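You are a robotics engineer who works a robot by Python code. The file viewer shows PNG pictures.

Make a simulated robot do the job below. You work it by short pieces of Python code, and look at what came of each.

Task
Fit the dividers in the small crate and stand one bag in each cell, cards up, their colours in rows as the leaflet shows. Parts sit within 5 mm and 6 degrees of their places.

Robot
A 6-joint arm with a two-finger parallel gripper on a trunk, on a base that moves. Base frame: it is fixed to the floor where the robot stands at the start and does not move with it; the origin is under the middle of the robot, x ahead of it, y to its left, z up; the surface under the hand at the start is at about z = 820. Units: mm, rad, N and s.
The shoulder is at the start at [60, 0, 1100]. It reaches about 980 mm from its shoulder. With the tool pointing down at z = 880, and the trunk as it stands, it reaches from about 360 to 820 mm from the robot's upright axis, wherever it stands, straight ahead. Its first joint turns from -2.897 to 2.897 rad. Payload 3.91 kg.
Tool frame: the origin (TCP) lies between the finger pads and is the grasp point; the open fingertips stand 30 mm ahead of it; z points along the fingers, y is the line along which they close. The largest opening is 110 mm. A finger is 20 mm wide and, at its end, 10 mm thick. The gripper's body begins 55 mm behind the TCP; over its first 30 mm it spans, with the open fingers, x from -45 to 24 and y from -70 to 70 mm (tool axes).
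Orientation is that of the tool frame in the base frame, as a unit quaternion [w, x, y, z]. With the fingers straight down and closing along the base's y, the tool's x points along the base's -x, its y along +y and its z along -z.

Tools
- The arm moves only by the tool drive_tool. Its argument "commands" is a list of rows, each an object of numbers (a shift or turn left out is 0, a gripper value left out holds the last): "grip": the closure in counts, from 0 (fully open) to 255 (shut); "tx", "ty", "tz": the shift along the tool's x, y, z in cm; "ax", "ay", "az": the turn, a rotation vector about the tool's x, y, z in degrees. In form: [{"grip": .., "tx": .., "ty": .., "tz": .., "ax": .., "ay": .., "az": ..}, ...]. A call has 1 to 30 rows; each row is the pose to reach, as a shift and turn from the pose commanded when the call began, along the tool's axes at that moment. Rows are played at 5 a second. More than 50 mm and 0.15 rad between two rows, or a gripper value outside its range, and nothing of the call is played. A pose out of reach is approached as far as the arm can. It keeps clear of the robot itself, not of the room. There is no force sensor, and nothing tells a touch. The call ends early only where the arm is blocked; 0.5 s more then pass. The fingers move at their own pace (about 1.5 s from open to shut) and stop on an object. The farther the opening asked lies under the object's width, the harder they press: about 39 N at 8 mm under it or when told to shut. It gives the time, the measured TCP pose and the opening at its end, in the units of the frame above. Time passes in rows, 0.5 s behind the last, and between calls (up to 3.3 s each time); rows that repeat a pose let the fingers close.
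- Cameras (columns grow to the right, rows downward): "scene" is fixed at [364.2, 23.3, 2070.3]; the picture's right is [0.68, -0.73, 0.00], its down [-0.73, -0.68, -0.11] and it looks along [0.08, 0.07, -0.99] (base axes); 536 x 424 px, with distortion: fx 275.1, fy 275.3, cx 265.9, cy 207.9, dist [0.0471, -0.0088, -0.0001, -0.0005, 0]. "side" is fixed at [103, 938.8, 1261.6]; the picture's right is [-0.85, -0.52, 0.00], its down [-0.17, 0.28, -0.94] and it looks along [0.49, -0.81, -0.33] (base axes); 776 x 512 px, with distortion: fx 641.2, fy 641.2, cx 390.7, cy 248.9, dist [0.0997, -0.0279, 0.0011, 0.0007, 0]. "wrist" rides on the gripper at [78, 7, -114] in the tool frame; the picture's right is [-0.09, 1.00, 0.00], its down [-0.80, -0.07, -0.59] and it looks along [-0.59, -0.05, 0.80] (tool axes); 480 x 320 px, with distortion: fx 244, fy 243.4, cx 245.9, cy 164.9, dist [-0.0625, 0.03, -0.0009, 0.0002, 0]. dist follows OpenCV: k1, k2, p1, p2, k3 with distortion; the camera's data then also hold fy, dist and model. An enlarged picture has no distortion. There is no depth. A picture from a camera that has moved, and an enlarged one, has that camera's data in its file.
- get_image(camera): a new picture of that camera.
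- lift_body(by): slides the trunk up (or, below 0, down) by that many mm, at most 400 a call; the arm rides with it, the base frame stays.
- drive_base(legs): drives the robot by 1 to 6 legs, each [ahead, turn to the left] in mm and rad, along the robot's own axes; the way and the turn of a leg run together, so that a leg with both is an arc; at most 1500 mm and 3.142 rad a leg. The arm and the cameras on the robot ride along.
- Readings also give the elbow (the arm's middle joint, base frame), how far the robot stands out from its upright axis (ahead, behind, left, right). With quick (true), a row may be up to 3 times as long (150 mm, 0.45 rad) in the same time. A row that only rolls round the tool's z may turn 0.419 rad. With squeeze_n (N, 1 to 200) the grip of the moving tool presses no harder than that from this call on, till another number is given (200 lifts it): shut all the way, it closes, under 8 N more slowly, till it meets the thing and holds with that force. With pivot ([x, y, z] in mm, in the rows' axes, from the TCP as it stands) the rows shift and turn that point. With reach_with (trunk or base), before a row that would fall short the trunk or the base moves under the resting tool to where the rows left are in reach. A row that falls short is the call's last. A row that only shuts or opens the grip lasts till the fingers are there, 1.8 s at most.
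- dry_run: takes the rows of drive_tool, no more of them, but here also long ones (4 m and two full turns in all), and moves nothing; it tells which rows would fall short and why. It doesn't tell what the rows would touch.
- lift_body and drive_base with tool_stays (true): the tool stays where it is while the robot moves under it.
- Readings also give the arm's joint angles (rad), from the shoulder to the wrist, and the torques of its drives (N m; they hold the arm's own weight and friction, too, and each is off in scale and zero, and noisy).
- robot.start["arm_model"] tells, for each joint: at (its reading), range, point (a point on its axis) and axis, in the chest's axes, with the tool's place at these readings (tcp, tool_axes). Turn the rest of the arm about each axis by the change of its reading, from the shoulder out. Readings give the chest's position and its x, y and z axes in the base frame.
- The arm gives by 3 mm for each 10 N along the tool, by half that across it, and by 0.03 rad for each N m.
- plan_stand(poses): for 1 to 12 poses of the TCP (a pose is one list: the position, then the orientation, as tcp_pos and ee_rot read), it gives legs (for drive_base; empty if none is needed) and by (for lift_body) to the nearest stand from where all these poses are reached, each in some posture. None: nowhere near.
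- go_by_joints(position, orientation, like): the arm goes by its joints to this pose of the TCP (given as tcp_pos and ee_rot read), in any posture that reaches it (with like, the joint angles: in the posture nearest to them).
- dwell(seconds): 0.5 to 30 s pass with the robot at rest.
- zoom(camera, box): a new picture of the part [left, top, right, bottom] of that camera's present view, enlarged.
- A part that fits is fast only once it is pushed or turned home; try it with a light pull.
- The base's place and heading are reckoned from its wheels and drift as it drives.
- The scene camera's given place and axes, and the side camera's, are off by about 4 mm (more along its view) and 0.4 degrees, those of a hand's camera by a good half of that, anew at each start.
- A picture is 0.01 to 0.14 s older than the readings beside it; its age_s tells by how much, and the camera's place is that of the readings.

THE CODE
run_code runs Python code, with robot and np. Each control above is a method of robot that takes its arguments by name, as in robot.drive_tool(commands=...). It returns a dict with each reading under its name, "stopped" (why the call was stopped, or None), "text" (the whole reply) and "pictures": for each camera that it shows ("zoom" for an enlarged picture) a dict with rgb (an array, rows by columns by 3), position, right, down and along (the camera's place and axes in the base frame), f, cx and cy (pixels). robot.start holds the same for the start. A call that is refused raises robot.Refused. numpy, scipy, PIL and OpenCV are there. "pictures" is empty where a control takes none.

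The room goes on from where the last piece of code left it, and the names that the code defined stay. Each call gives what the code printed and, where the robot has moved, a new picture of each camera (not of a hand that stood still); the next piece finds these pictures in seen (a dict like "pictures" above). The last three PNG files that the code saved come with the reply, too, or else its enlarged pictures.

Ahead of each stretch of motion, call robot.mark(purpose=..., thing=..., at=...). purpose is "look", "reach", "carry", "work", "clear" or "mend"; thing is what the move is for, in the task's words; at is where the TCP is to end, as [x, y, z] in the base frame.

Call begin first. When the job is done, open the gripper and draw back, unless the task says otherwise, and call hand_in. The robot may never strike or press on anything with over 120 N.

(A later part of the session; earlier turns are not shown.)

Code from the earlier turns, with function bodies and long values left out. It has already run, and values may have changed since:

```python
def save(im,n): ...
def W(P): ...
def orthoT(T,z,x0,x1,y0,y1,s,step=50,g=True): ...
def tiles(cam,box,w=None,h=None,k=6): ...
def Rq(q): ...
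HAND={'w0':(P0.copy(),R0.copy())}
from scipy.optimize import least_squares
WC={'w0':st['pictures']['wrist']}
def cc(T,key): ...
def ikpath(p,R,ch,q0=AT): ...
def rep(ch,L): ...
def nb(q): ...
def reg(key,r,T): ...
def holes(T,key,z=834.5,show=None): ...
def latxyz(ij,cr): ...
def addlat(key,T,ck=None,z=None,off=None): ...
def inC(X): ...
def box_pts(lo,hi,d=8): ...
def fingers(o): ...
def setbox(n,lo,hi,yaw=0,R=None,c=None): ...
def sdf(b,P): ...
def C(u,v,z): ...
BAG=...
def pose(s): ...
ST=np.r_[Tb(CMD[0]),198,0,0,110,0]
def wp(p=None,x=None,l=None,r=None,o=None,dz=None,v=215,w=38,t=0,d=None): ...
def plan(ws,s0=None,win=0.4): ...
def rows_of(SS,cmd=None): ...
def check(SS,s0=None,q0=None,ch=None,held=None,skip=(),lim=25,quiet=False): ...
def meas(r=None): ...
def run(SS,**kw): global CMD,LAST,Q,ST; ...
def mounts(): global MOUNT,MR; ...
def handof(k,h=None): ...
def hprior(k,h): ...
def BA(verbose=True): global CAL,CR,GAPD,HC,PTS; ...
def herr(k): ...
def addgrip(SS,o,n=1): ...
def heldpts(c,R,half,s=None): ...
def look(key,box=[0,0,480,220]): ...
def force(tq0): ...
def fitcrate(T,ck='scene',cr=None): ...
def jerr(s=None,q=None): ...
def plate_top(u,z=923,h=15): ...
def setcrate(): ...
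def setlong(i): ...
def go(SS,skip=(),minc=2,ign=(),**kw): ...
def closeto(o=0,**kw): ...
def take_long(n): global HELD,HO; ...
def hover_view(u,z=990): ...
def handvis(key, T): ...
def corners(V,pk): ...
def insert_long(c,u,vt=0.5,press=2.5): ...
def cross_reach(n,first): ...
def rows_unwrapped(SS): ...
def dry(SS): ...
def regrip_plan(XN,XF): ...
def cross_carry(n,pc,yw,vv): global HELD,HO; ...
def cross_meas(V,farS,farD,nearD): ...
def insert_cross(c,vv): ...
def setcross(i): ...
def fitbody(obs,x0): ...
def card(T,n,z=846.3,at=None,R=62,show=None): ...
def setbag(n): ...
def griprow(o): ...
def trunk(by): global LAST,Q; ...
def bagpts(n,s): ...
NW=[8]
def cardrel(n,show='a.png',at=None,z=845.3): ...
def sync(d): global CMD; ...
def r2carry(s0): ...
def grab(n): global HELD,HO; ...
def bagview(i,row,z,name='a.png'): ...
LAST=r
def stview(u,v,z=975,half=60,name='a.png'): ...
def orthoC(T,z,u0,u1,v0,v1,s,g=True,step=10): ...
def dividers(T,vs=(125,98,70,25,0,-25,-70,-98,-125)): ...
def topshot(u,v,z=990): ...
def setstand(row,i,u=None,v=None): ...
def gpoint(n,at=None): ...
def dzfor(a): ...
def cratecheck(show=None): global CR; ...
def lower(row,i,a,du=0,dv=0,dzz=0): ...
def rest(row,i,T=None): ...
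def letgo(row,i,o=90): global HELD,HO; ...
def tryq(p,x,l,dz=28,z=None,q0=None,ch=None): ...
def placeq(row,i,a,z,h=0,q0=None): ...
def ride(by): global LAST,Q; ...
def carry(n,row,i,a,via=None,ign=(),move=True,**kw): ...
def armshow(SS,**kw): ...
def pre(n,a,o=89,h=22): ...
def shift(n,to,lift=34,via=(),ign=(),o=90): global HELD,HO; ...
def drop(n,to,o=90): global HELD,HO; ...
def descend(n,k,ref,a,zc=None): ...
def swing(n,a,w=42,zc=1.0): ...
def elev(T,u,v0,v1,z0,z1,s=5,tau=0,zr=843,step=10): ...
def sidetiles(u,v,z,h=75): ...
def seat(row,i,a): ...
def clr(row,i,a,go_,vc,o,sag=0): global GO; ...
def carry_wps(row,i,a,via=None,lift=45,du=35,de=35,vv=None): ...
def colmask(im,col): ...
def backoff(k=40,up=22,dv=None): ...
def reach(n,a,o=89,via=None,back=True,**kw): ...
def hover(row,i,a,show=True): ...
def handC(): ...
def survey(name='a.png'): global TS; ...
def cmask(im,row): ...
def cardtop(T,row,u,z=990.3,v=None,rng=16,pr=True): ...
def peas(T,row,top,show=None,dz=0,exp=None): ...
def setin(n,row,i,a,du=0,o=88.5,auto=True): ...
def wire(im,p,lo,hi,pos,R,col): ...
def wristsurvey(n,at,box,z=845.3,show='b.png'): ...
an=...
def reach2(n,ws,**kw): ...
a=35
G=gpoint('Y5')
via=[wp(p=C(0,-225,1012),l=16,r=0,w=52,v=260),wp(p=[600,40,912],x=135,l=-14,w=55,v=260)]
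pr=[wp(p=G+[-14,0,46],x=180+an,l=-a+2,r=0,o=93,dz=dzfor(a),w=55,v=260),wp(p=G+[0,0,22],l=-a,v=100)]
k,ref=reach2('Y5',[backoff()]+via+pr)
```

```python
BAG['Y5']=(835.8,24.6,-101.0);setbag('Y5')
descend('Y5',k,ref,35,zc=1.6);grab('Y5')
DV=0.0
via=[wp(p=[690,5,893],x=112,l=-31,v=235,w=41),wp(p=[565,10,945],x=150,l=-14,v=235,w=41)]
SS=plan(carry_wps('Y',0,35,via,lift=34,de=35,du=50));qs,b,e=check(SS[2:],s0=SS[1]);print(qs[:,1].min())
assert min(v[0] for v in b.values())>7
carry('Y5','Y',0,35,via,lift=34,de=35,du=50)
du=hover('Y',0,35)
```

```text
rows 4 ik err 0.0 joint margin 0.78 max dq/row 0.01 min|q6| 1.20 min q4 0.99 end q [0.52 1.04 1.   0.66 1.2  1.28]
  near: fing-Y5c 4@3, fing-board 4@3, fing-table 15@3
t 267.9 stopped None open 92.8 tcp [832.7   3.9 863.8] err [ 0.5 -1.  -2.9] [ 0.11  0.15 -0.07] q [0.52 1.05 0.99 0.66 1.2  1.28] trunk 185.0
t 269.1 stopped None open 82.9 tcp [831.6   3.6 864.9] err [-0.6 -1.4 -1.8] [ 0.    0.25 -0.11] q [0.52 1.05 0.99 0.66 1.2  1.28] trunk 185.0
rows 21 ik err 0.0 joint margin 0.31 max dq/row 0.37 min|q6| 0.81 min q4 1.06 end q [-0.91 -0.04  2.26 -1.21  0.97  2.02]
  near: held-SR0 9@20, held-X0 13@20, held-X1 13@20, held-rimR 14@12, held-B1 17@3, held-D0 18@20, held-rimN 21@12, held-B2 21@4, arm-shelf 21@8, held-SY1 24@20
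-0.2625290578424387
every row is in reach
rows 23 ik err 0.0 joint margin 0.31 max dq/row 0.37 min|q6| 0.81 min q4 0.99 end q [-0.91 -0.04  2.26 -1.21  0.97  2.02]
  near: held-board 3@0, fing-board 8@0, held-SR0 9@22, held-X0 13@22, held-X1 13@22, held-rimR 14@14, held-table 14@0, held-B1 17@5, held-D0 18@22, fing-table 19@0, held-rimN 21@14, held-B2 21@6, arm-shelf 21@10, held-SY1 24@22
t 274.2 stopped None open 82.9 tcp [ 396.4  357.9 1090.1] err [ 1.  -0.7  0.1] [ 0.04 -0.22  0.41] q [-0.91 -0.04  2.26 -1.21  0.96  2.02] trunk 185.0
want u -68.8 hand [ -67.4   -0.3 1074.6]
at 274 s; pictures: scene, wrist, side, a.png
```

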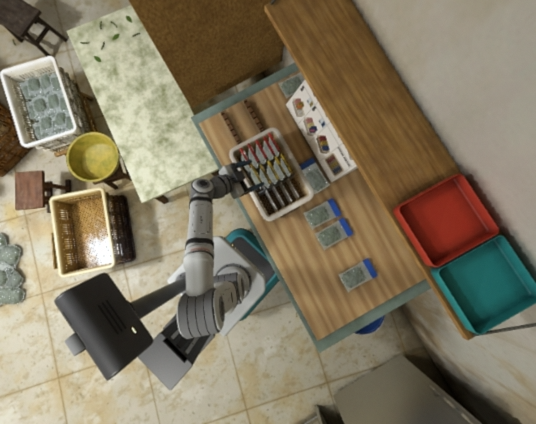

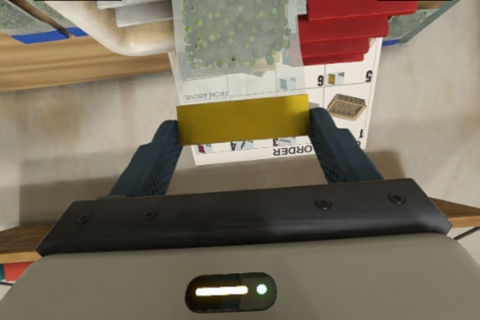

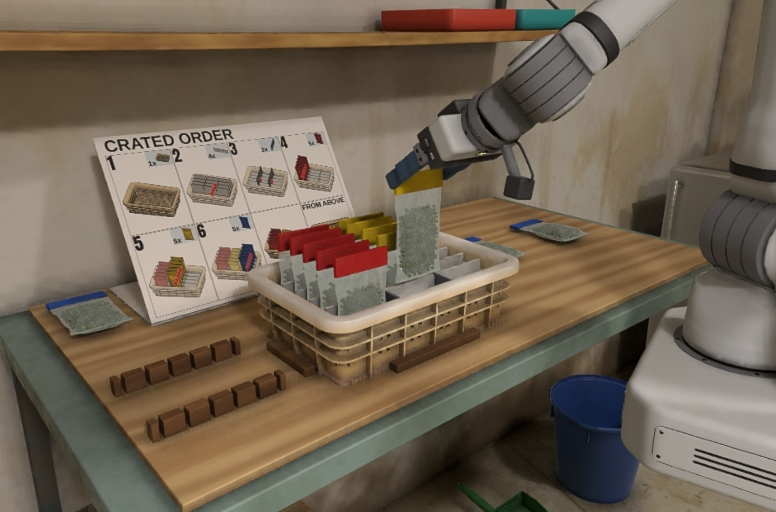

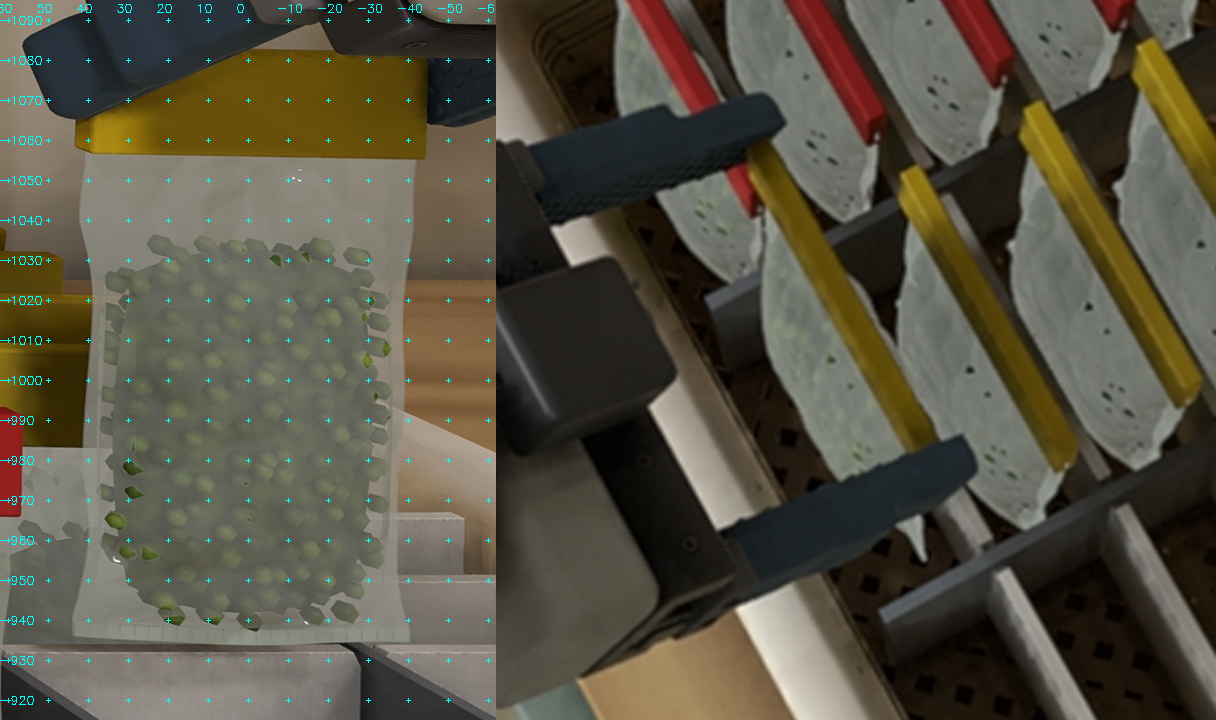

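```python
setin('Y5','Y',0,35,du=0.2,o=88.8)
for r_,i in (('R',0),('Y',1),('Y',2),('Y',3),('Y',4),('R',3),('R',4)): 
    kk=rest(r_,i)
    if kk and kk[3]>82: setstand(r_,i,*kk[:2])
survey('b.png')
```

```text
rows 9 ik err 0.0 joint margin 0.19 max dq/row 0.07 min|q6| 0.89 min q4 2.26 end q [-0.91  0.14  2.37 -1.42  0.89  2.37]
  near: held-D0 -2@6, held-X1 3@1, fing-SR0 3@5, held-X0 5@8, held-SR0 9@0, held-board 10@8, held-rimN 10@2, held-SY1 21@7, held-table 21@8, held-SR1 24@7, fing-SR1 25@8
t 276.2 stopped None open 82.9 tcp [397.5 357.1 999.7] err [-0.4 -0.9  2. ] [-0.01 -0.17 -0.02] q [-0.91  0.13  2.37 -1.43  0.89  2.37] trunk 185.0
force [7.9 3.2 2.8] want top u -66.1
Y card top u -66.5 v -5.0 yaw 0.1 seen 78
[-66.3  -1.2 984.2] {'peas': [[np.float64(-68.1), np.float64(-0.6), np.float64(-37.787257709129165), np.float64(-29.8)]], 'lean': np.float64(1.9), 'mid_u': np.float64(-68.8), 'foot_u': np.float64(-71.2), 'roll': np.float64(-0.7), 'mid_v': np.float64(-0.3)}
NOT released
R 0 top +5.9 -1.8 yaw 0.0 seen 83 | lean 1.9 mid +3.5 -0.3 foot +1.1 pea [np.float64(-26.0)]
Y 1 top +7.1 -1.0 yaw 0.1 seen 85 | lean 2.6 mid +3.8 +0.5 foot +0.5 pea [np.float64(-36.1)]
Y 2 top +6.5 -1.9 yaw -0.2 seen 84 | lean 2.3 mid +3.6 -0.4 foot +0.7 pea [np.float64(-38.9)]
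Y 3 top +4.2 -1.7 yaw -0.5 seen 84 | lean 1.4 mid +2.3 -0.2 foot +0.5 pea [np.float64(-40.0)]
Y 4 top -7.8 -3.5 yaw -0.2 seen 85 | lean -2.6 mid -4.5 -2.0 foot -1.2 pea [np.float64(-38.4)]
R 3 top +5.5 -4.0 yaw -0.7 seen 84 | lean 2.6 mid +2.2 -2.5 foot -1.1 pea [np.float64(-37.0)]
R 4 top -7.0 +0.5 yaw 0.6 seen 84 | lean -2.1 mid -4.3 +2.0 foot -1.5 pea [np.float64(-36.4)]
B1 [-0.1  0.1] 0.2 w 83.0 h 25.8 | B2 [0.  0.1] 0.1 w 83.2 h 25.7 | B3 [0.1 0.1] -0.1 w 83.4 h 25.4 | B4 [ 6.8 -0.1] 1.7 w 71.0 h 24.4 |
at 276 s; pictures: scene, wrist, side, a.png, b.png
```

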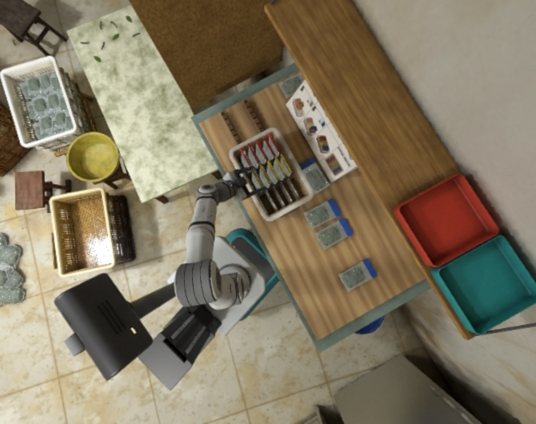

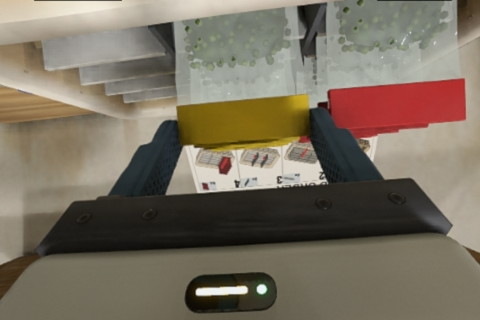

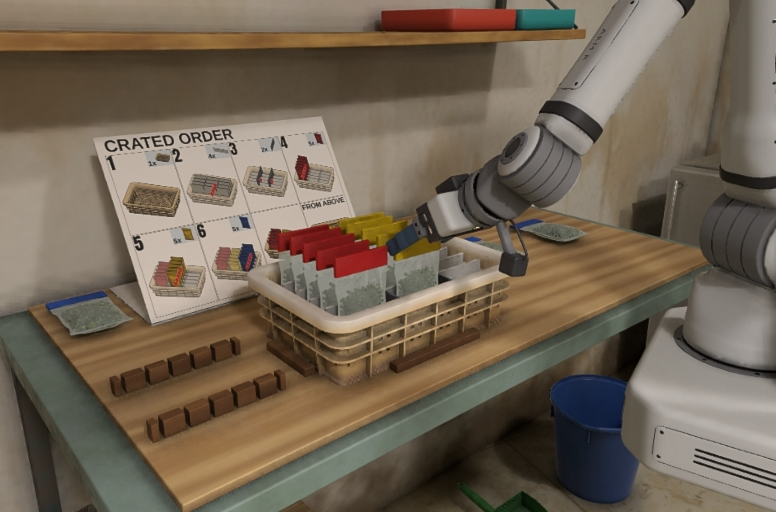

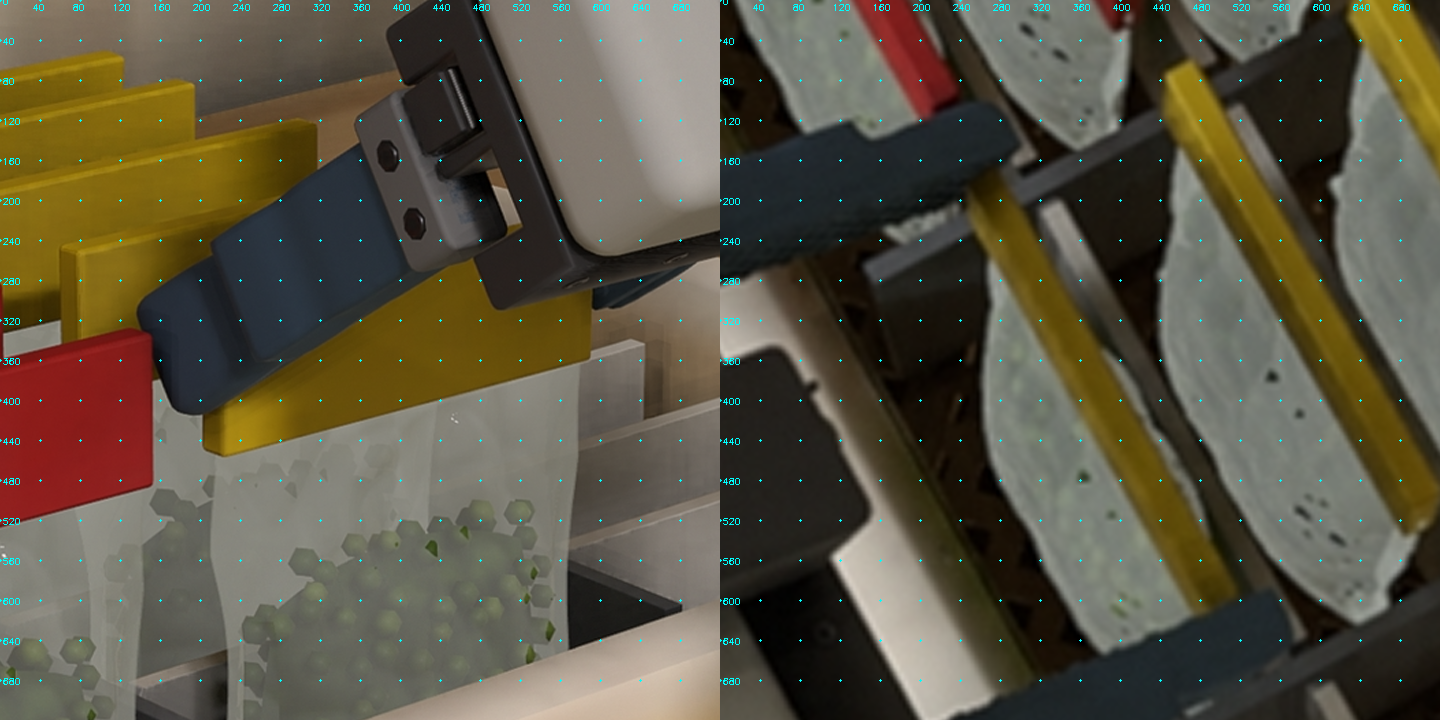

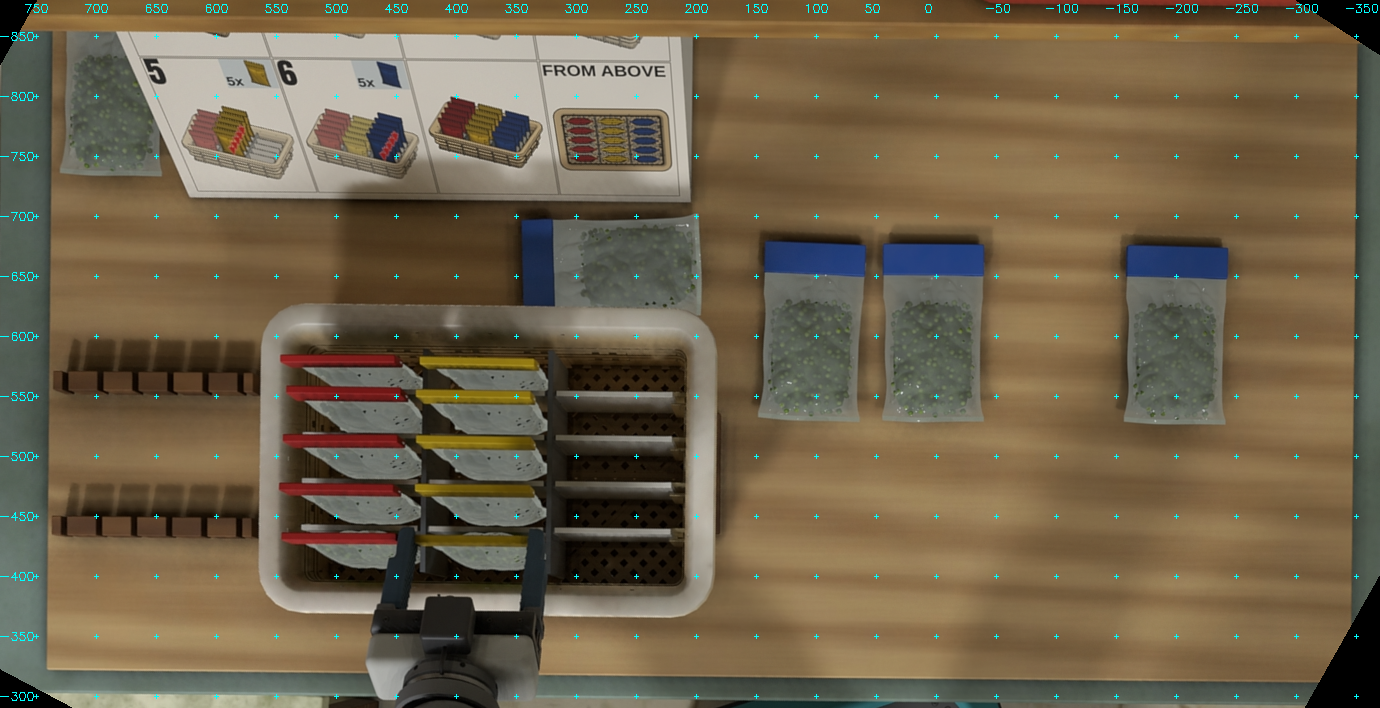

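```python
robot.mark(purpose='clear',thing='yellow bag',at=W(pose(ST)[0]).tolist())
kk=letgo('Y',0,88.8);del BAG['Y5'];print(handC())
setstand('R',0,-66.1,96.2)
def pre(n,a,o=89,h=22,ease=4):
    G=gpoint(n);an=BAG[n][2];d=np.array([np.cos(np.radians(an)),np.sin(np.radians(an)),0])
    if a<0: return [wp(p=G-d*12+[0,0,h+26],x=180+an,l=-a+2,r=0,o=o,dz=dzfor(a),w=55,v=260),wp(p=G+[0,0,h],l=-a,v=100)]
    if a>41 and G[0]>600: return [wp(p=G-d*6+[0,0,h+36],x=180+an,l=-a+7,r=0,o=o,dz=dzfor(a),w=55,v=260),wp(p=G+d*1+[0,0,h],l=-a,v=100,w=30)]
    return [wp(p=G+d*6+[0,0,h+50],x=180+an,l=-a+ease,r=0,o=o,dz=dzfor(a),w=55,v=260),wp(p=G+d*3+[0,0,h],l=-a,v=110)]
for a,g in ((43,7),(45,6.5)):
    GO=g
    via=[wp(p=C(-20,-215,1012),l=14,r=0,w=60,v=260),wp(p=[550,95,935],l=-14,w=60,v=260)]
    SS=plan([backoff()]+via+pre('B1',a));qs,b,e=check(SS);dry(SS)
    G=gpoint('B1');check(plan([wp(p=G+[0,0,1],v=60)],s0=SS[-1]),s0=SS[-1],q0=qs[-1]);print(clr('B',4,a,g,-100.4,83.6,0),clr('B',4,a,g,-100.4,88.5,-2.3),placeq('B',4,a,1000)[0].round(2))
```

```text
t 276.7 stopped None open 89.0 tcp [397.5 356.3 996.6] err [-0.5 -1.8 -1.1] [-0.01 -0.17 -0.02] q [-0.91  0.13  2.38 -1.43  0.89  2.37] trunk 185.0
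Y 0 top +5.8 -1.3 yaw 0.1 seen 84 | lean 1.9 mid +3.4 +0.2 foot +1.0 pea [np.float64(-28.3)]
[-66.3  -2.1 981.1]
rows 16 ik err 0.0 joint margin 0.13 max dq/row 0.48 min|q6| 0.65 min q4 0.93 end q [0.24 1.07 0.93 0.09 1.88 0.12]
  near: fing-SR0 0@0, fing-SY0 2@0, fing-B2c 12@15, fing-B1c 12@15, arm-shelf 19@11, fing-rimR 23@9, fing-rimF 24@11, fing-board 25@15
every row is in reach
rows 4 ik err 0.0 joint margin 0.13 max dq/row 0.01 min|q6| 1.84 min q4 0.93 end q [0.24 1.1  0.95 0.09 1.84 0.12]
  near: fing-B2c 2@2, fing-B1c 2@2, fing-board 4@3, fing-table 15@3
{'SY4': np.float64(3.1), 'SY3': np.float64(3.6)} {'SY4': np.float64(0.6), 'SY3': np.float64(1.3)} [-0.4   0.1   0.    2.36 -1.67  0.55  2.2 ]
rows 16 ik err 0.0 joint margin 0.08 max dq/row 0.49 min|q6| 0.65 min q4 0.89 end q [0.24 1.1  0.89 0.09 1.93 0.12]
  near: fing-SR0 0@0, fing-SY0 2@0, fing-B2c 12@15, fing-B1c 12@15, arm-shelf 20@11, fing-rimR 23@9, fing-rimF 24@11, fing-board 25@15, arm-wall 38@15
every row is in reach
rows 4 ik err 0.0 joint margin 0.08 max dq/row 0.01 min|q6| 1.89 min q4 0.90 end q [0.24 1.12 0.91 0.09 1.89 0.12]
  near: fing-B2c 2@2, fing-B1c 2@3, fing-board 4@3, fing-table 15@3, arm-wall 38@0
{'SY4': np.float64(3.1), 'SY3': np.float64(4.2)} {'SY4': np.float64(0.6), 'SY3': np.float64(1.9)} [-0.39  0.1   0.    2.34 -1.59  0.52  2.11]
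at 277 s; pictures: scene, wrist, side, 1301_zoom.png
```

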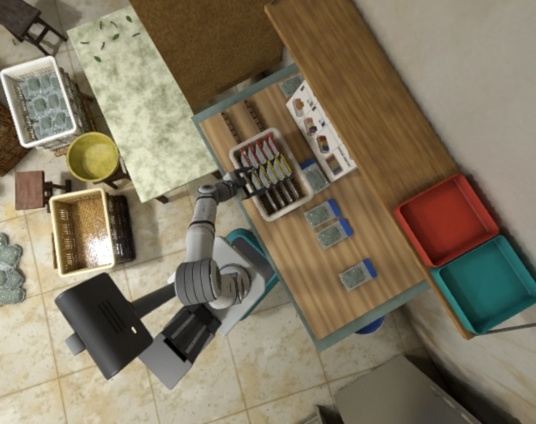

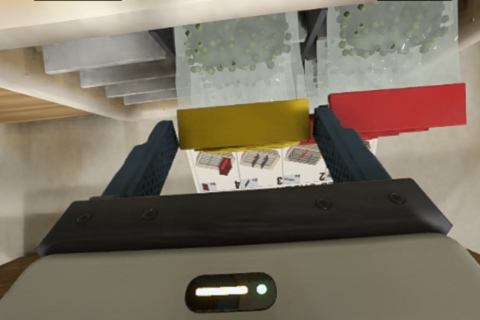

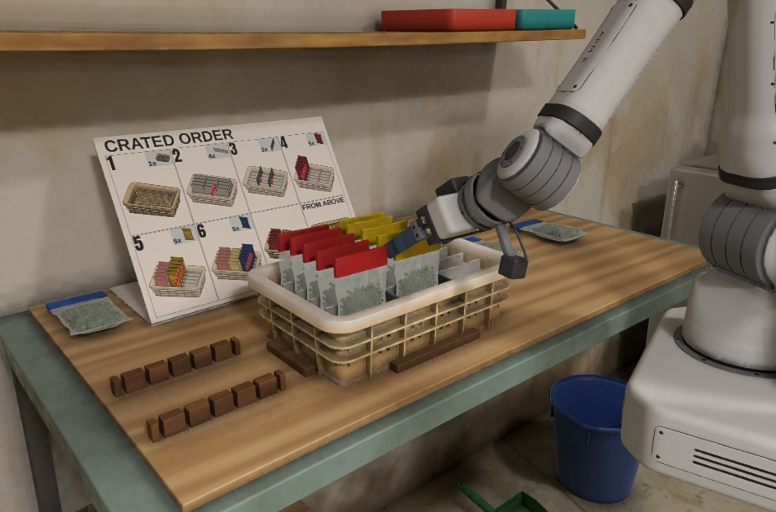

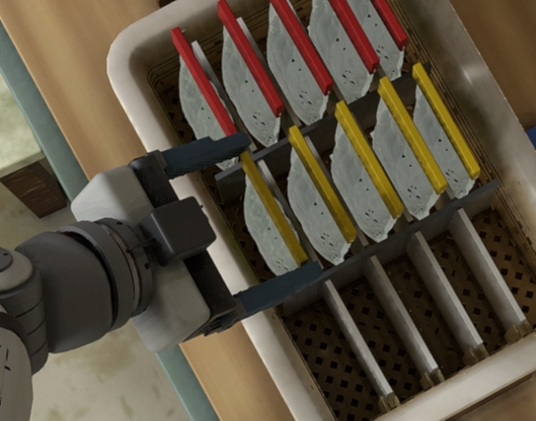

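```python
a=44;GO=6.6;BV=0.2
via=[wp(p=C(-20,-215,1012),l=14,r=0,w=52,v=260),wp(p=[548,92,935],l=-14,w=55,v=260)]
k,ref=reach2('B1',[backoff()]+via+pre('B1',a))
for r_,i in (('R',0),('Y',0)): rest(r_,i)
```

```text
every row is in reach
rows 16 ik err 0.0 joint margin 0.10 max dq/row 0.49 min|q6| 0.65 min q4 0.91 end q [0.24 1.09 0.91 0.09 1.9  0.12]
  near: fing-SR0 0@0, fing-SY0 1@0, fing-B2c 12@15, fing-B1c 12@15, arm-shelf 20@11, fing-board 25@15, fing-rimR 25@9
t 280.4 stopped None open 89.0 tcp [692.   99.8 883.7] err [-0.5 -0.  -1.6] [ 0.08 -0.19 -0.17] q [0.24 1.09 0.92 0.09 1.9  0.12] trunk 185.0
B1 {'c': array([664.8, 101.7]), 'a': np.float64(-2.5), 'h': np.float64(25.7), 'w': np.float64(83.1), 'fill': np.float64(1.01)} hand ref [672.4 100.6 863.3] cmd [672.9 100.8 865. ] card-hand [-7.6  1.1] hand yaw -2.7
R 0 top +6.0 -1.8 yaw -0.0 seen 84 | lean 2.0 mid +3.4 -0.3 foot +0.8 pea [np.float64(-25.0)]
Y 0 top +5.7 -1.0 yaw 0.4 seen 85 | lean 1.9 mid +3.4 +0.5 foot +1.0 pea [np.float64(-22.7)]
at 280 s; pictures: scene, wrist, side, a.png
```

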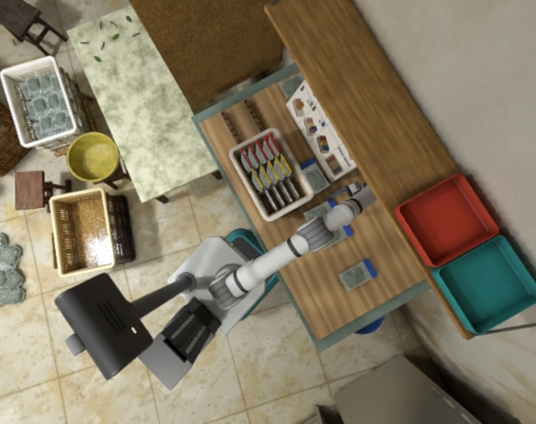

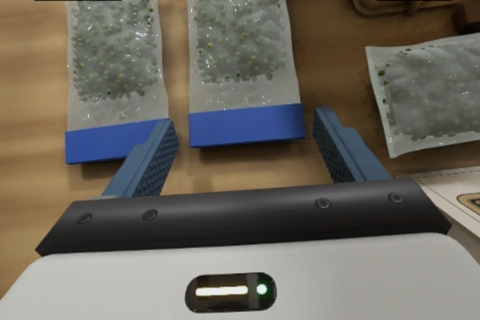

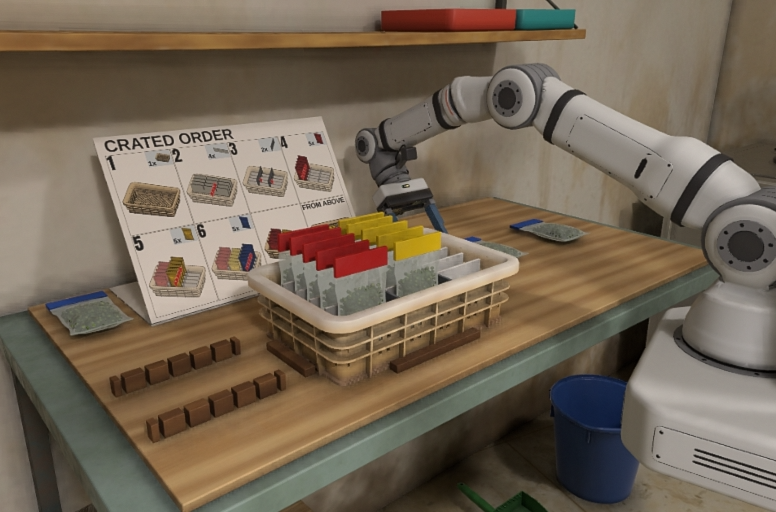

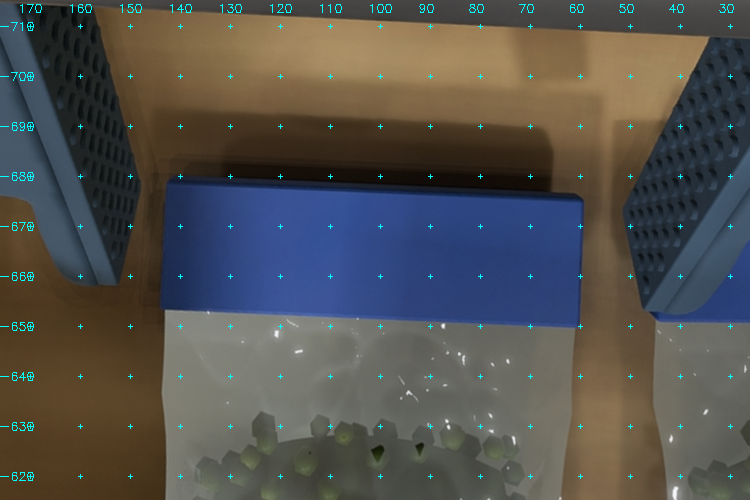

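```python
def wristcams(box):
    key='w%d'%NW[0];NW[0]+=1
    T=tiles('wrist',box)
    WC[key]=nb(T[0]);HAND[key]=(np.array(LAST['tcp_pos']),Rq(LAST['ee_rot']))
    HC[key]=least_squares(lambda h:hprior(key,h),np.zeros(6),x_scale=[1,1,1,.002,.002,.002]).x
    Tc_=cc(T,key);del WC[key],HAND[key],HC[key];return Tc_
TB4=wristcams([330,0,480,260]);save(orthoT(TB4,846,540,760,160,320,4,10),'b.png')
descend('B1',k,ref,44,zc=1.2);grab('B1')
DV=-0.9
via=[wp(p=[580,80,945],l=-20,v=235,w=41)]
carry('B1','B',4,44,via,move=False,lift=34,de=26,vv=-215)
```

```text
rows 4 ik err 0.0 joint margin 0.11 max dq/row 0.01 min|q6| 1.87 min q4 0.92 end q [0.24 1.11 0.93 0.09 1.87 0.12]
  near: fing-B2c 2@2, fing-B1c 2@2, fing-board 4@3, fing-table 15@3
t 281.6 stopped None open 89.0 tcp [689.7  98.3 863.5] err [-1.8 -1.6 -1. ] [-0.12  0.04  0.02] q [0.24 1.1  0.94 0.09 1.86 0.12] trunk 185.0
t 282.6 stopped None open 82.8 tcp [689.7  98.8 863.6] err [-1.8 -1.1 -0.9] [-0.12  0.04  0.02] q [0.24 1.1  0.94 0.09 1.86 0.12] trunk 185.0
rows 16 ik err 0.0 joint margin 0.13 max dq/row 0.37 min|q6| 0.56 min q4 0.93 end q [-0.39 -0.06  2.22 -1.18  0.56  1.63]
  near: arm-shelf 0@5, held-board 3@0, fing-B2c 5@0, fing-board 7@0, held-rimR 8@9, held-SY4 9@15, held-X0 13@15, held-table 14@0, held-B2c 14@0, held-B2 15@1, held-rimF 17@15, fing-table 18@0, held-SY3 21@15, held-D3 22@15
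min j2 -0.12
every row is in reach
at 283 s; pictures: scene, wrist, side, b.png
```

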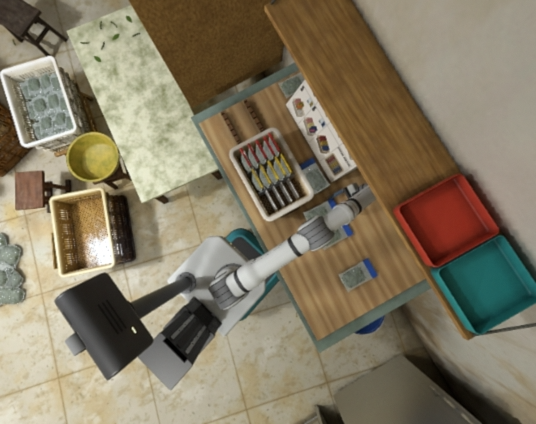

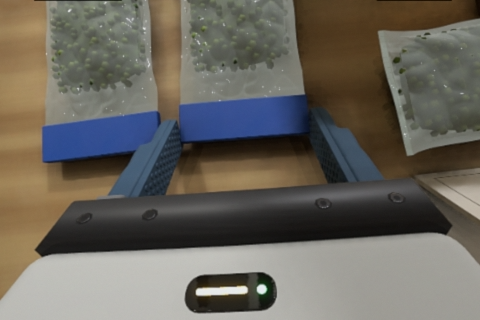

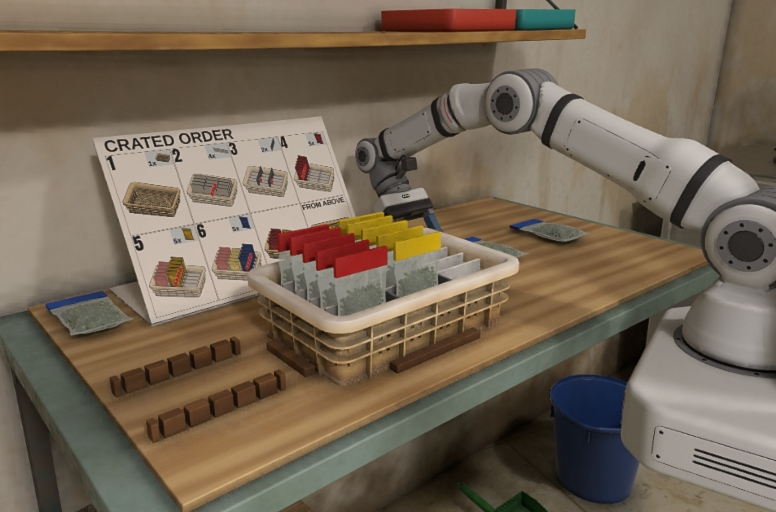

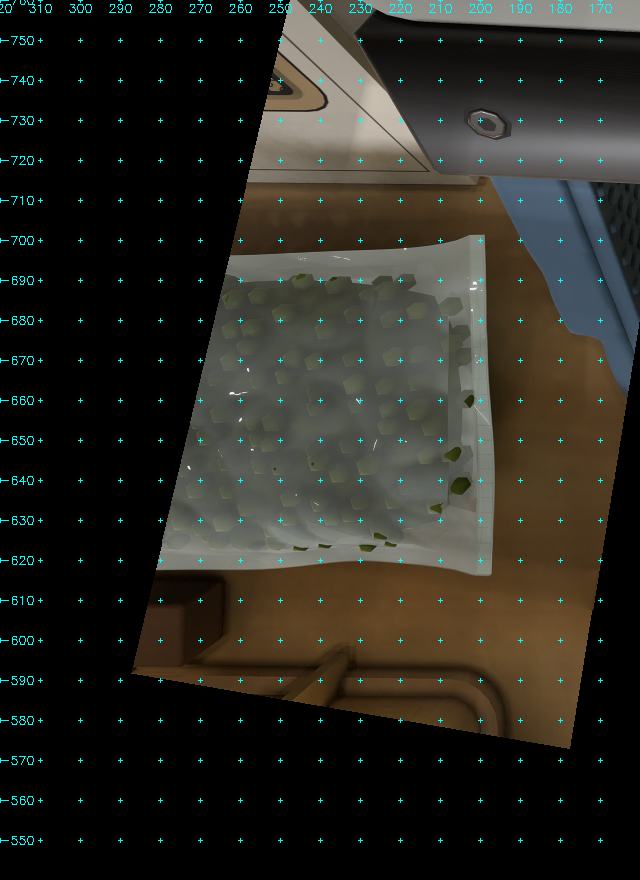

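```python
via=[wp(p=[535,78,935],l=-20,v=235,w=41)]
SS=plan(carry_wps('B',4,44,via,lift=32,de=28,vv=-232));qs,b,e=check(SS[2:],s0=SS[1]);print(qs[:,1].min())
assert min(v[0] for v in b.values())>7.5
carry('B1','B',4,44,via,lift=32,de=28,vv=-232)
du=hover('B',4,44)
```

```text
rows 15 ik err 0.0 joint margin 0.27 max dq/row 0.38 min|q6| 0.56 min q4 1.18 end q [-0.39 -0.06  2.22 -1.18  0.56  1.63]
  near: held-SY4 9@14, held-X0 13@14, held-rimR 14@13, held-B2 14@0, held-rimF 17@14, held-SY3 21@14, held-D3 22@14, fing-B2c 24@0, arm-shelf 30@3
-0.12592767913076627
every row is in reach
rows 17 ik err 0.0 joint margin 0.13 max dq/row 0.38 min|q6| 0.56 min q4 0.93 end q [-0.39 -0.06  2.22 -1.18  0.56  1.63]
  near: held-board 3@0, fing-B2c 5@0, fing-board 7@0, held-SY4 9@16, held-X0 13@16, held-rimR 14@15, held-table 14@0, held-B2 14@2, held-B2c 14@0, held-rimF 17@16, fing-table 18@0, held-SY3 21@16, held-D3 22@16, arm-shelf 30@5
t 286.5 stopped None open 82.8 tcp [ 532.6  257.3 1094.3] err [ 0.3 -0.7 -0.3] [-0.04  0.01  0.2 ] q [-0.38 -0.06  2.22 -1.17  0.55  1.62] trunk 185.0
want u 68.9 hand [  69.6  -99.3 1076.2]
at 286 s; pictures: scene, wrist, side, a.png
```

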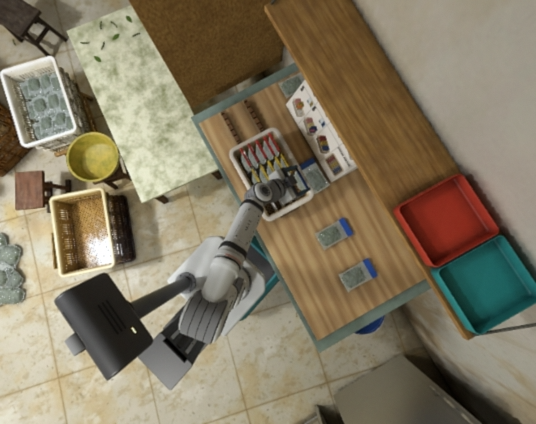

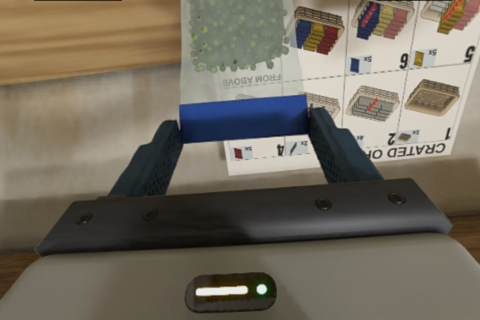

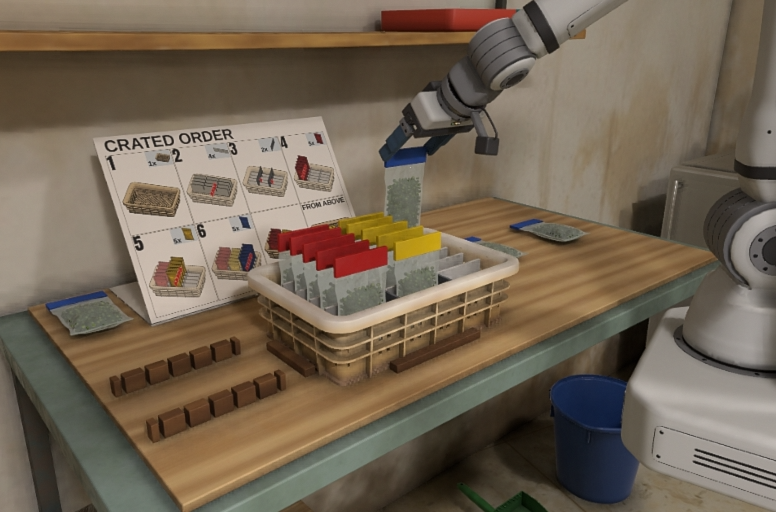

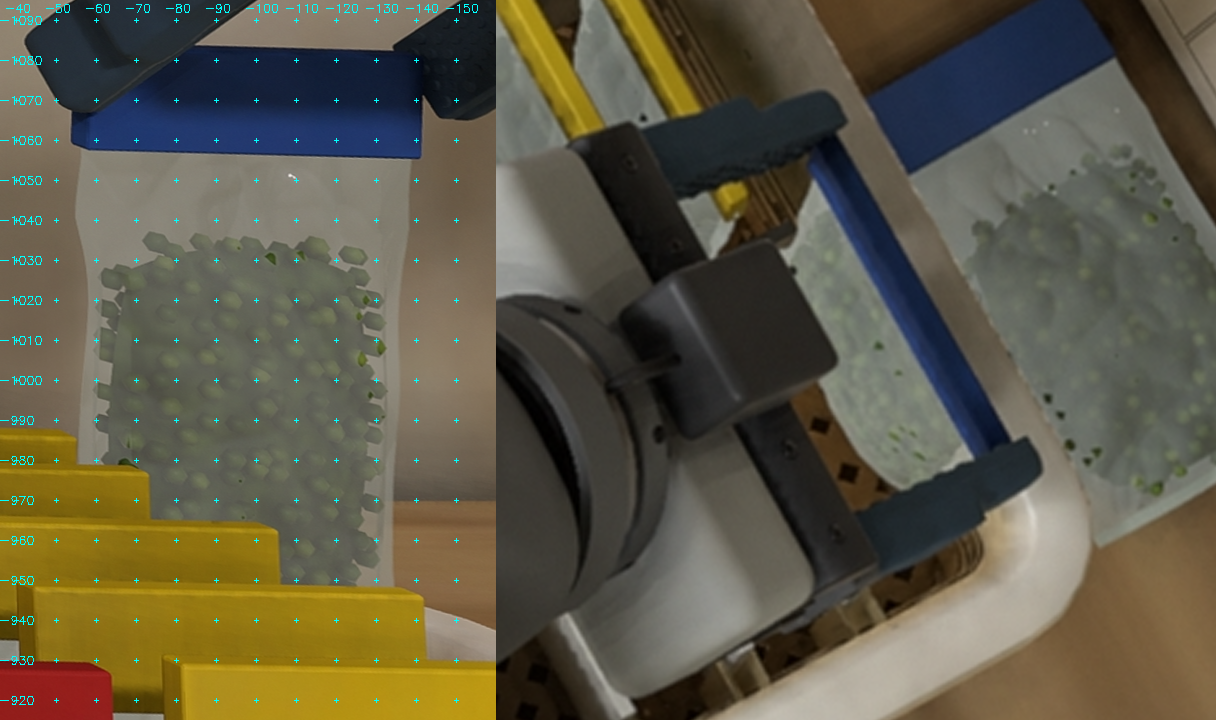

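```python
DV=-1.0
setin('B1','B',4,44,du=-0.2,auto=False)
for r_,i in (('Y',4),('Y',3),('R',4)): rest(r_,i)
```

```text
rows 9 ik err 0.0 joint margin 0.21 max dq/row 0.11 min|q6| 0.51 min q4 2.23 end q [-0.39  0.09  2.36 -1.66  0.52  2.19]
  near: held-D3 1@7, fing-SY4 2@5, held-X0 3@1, fing-SY3 3@8, held-rimF 6@2, held-SY4 9@0, held-board 10@8, held-rimR 12@8, held-SY3 19@8, held-table 21@8, fing-SY2 23@8
t 288.5 stopped None open 82.8 tcp [ 529.   256.  1002.4] err [-0.6 -1.4  0.1] [ 0.08 -0.13  0.24] q [-0.38  0.09  2.36 -1.67  0.51  2.2 ] trunk 185.0
force [11.8  2.5  1. ] want top u 66.3
B card top u 67.0 v -105.8 yaw 0.4 seen 77
[  66.  -100.5  984.3] {'peas': [[np.float64(69.2), np.float64(-99.9), np.float64(-37.787257709129165), np.float64(-29.9)]], 'lean': np.float64(-2.6), 'mid_u': np.float64(70.3), 'foot_u': np.float64(73.6), 'roll': np.float64(-0.7), 'mid_v': np.float64(-99.6)}
NOT released
Y 4 top -7.8 -3.3 yaw -0.4 seen 84 | lean -2.4 mid -4.7 -1.8 foot -1.6 pea [np.float64(-37.9)]
Y 3 top +4.1 -1.4 yaw -0.7 seen 79 | lean 1.4 mid +2.3 +0.1 foot +0.5 pea [np.float64(-38.0)]
R 4 top -7.1 +0.5 yaw 0.8 seen 84 | lean -2.3 mid -4.2 +2.0 foot -1.2 pea [np.float64(-36.1)]
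at 288 s; pictures: scene, wrist, side, a.png
```

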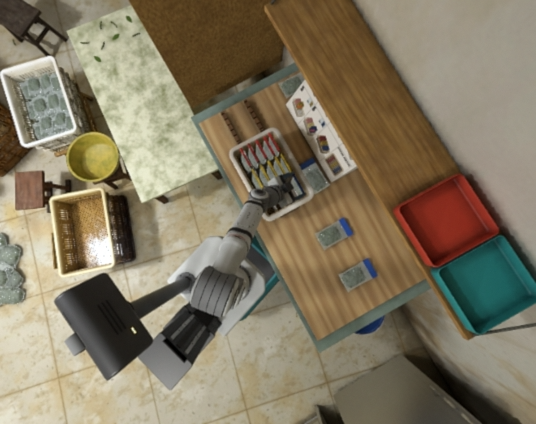

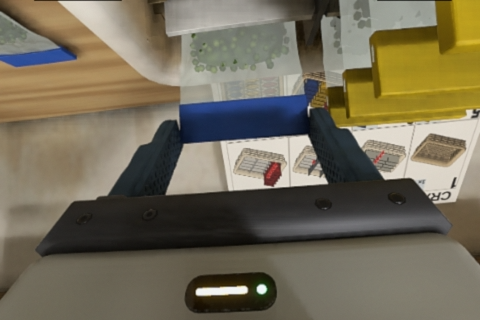

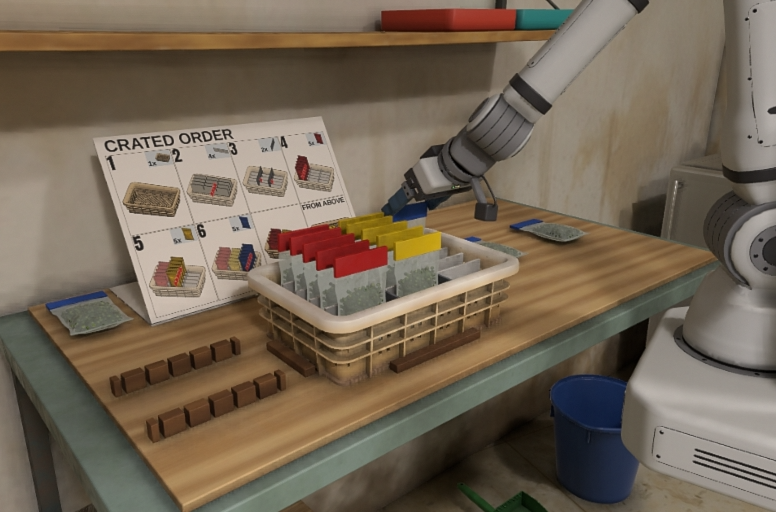

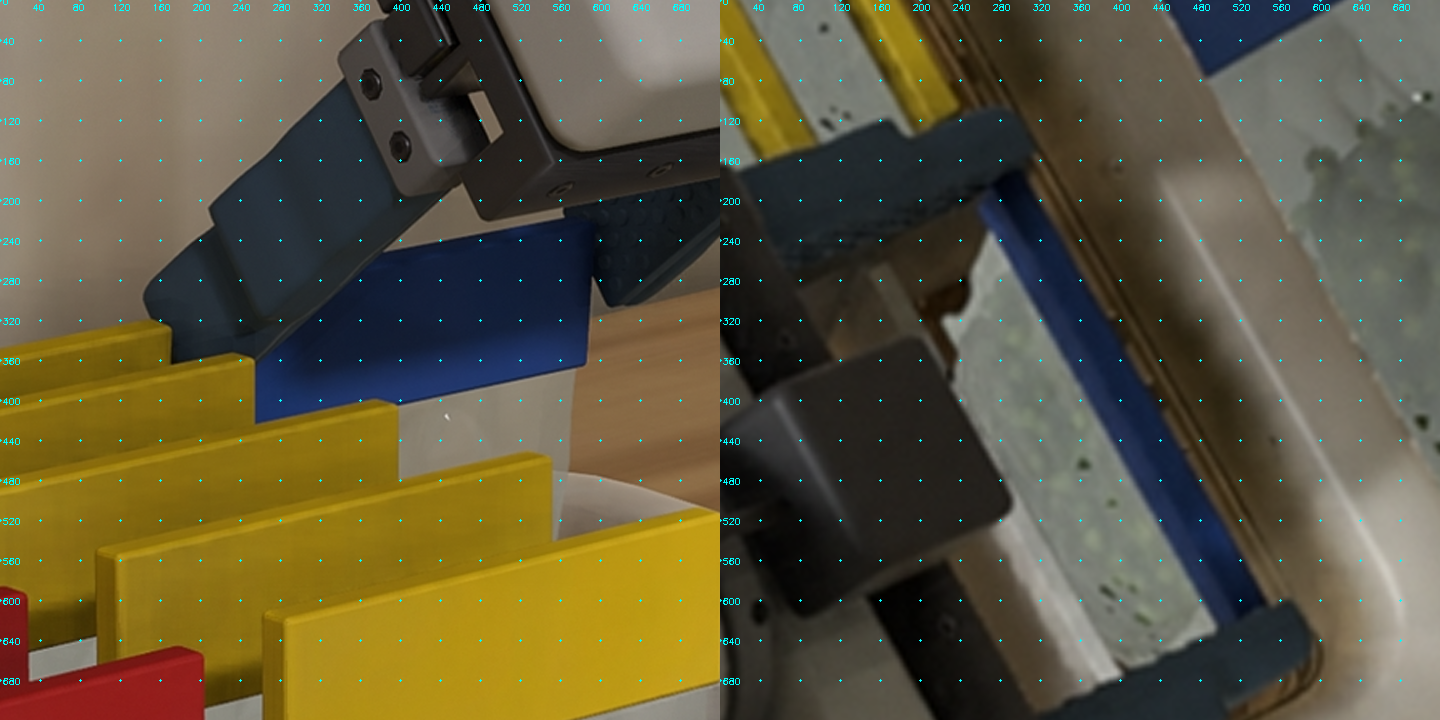

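```python
robot.mark(purpose='clear',thing='blue bag',at=W(pose(ST)[0]).tolist())
kk=letgo('B',4,88.3);del BAG['B1'];print(handC())
for r_,i in (('Y',4),('Y',3),('R',4),('R',3)): rest(r_,i)
stview(64,-90)
```

```text
t 289.2 stopped None open 87.7 tcp [ 531.5  255.4 1001.2] err [ 1.9 -1.9 -1.1] [-0.02 -0.15  0.19] q [-0.38  0.09  2.36 -1.69  0.51  2.21] trunk 185.0
B 4 top -10.4 -10.9 yaw 0.5 seen 74 | lean -5.4 mid -3.4 -9.4 foot +3.5 pea [np.float64(-14.4)]
[  68.6 -101.1  983.1]
Y 4 top -8.4 -3.5 yaw -0.5 seen 82 | lean -2.8 mid -4.8 -2.0 foot -1.1 pea [np.float64(-37.0)]
Y 3 top +3.6 -1.3 yaw -0.6 seen 78 | lean 1.3 mid +2.0 +0.2 foot +0.3 pea [np.float64(-38.2)]
R 4 top -7.1 +0.3 yaw 0.7 seen 84 | lean -2.3 mid -4.2 +1.8 foot -1.3 pea [np.float64(-35.4)]
R 3 top +5.4 -4.0 yaw -0.6 seen 84 | lean 2.6 mid +2.1 -2.5 foot -1.2 pea [np.float64(-35.8)]
at 289 s; pictures: scene, wrist, side, a.png
```

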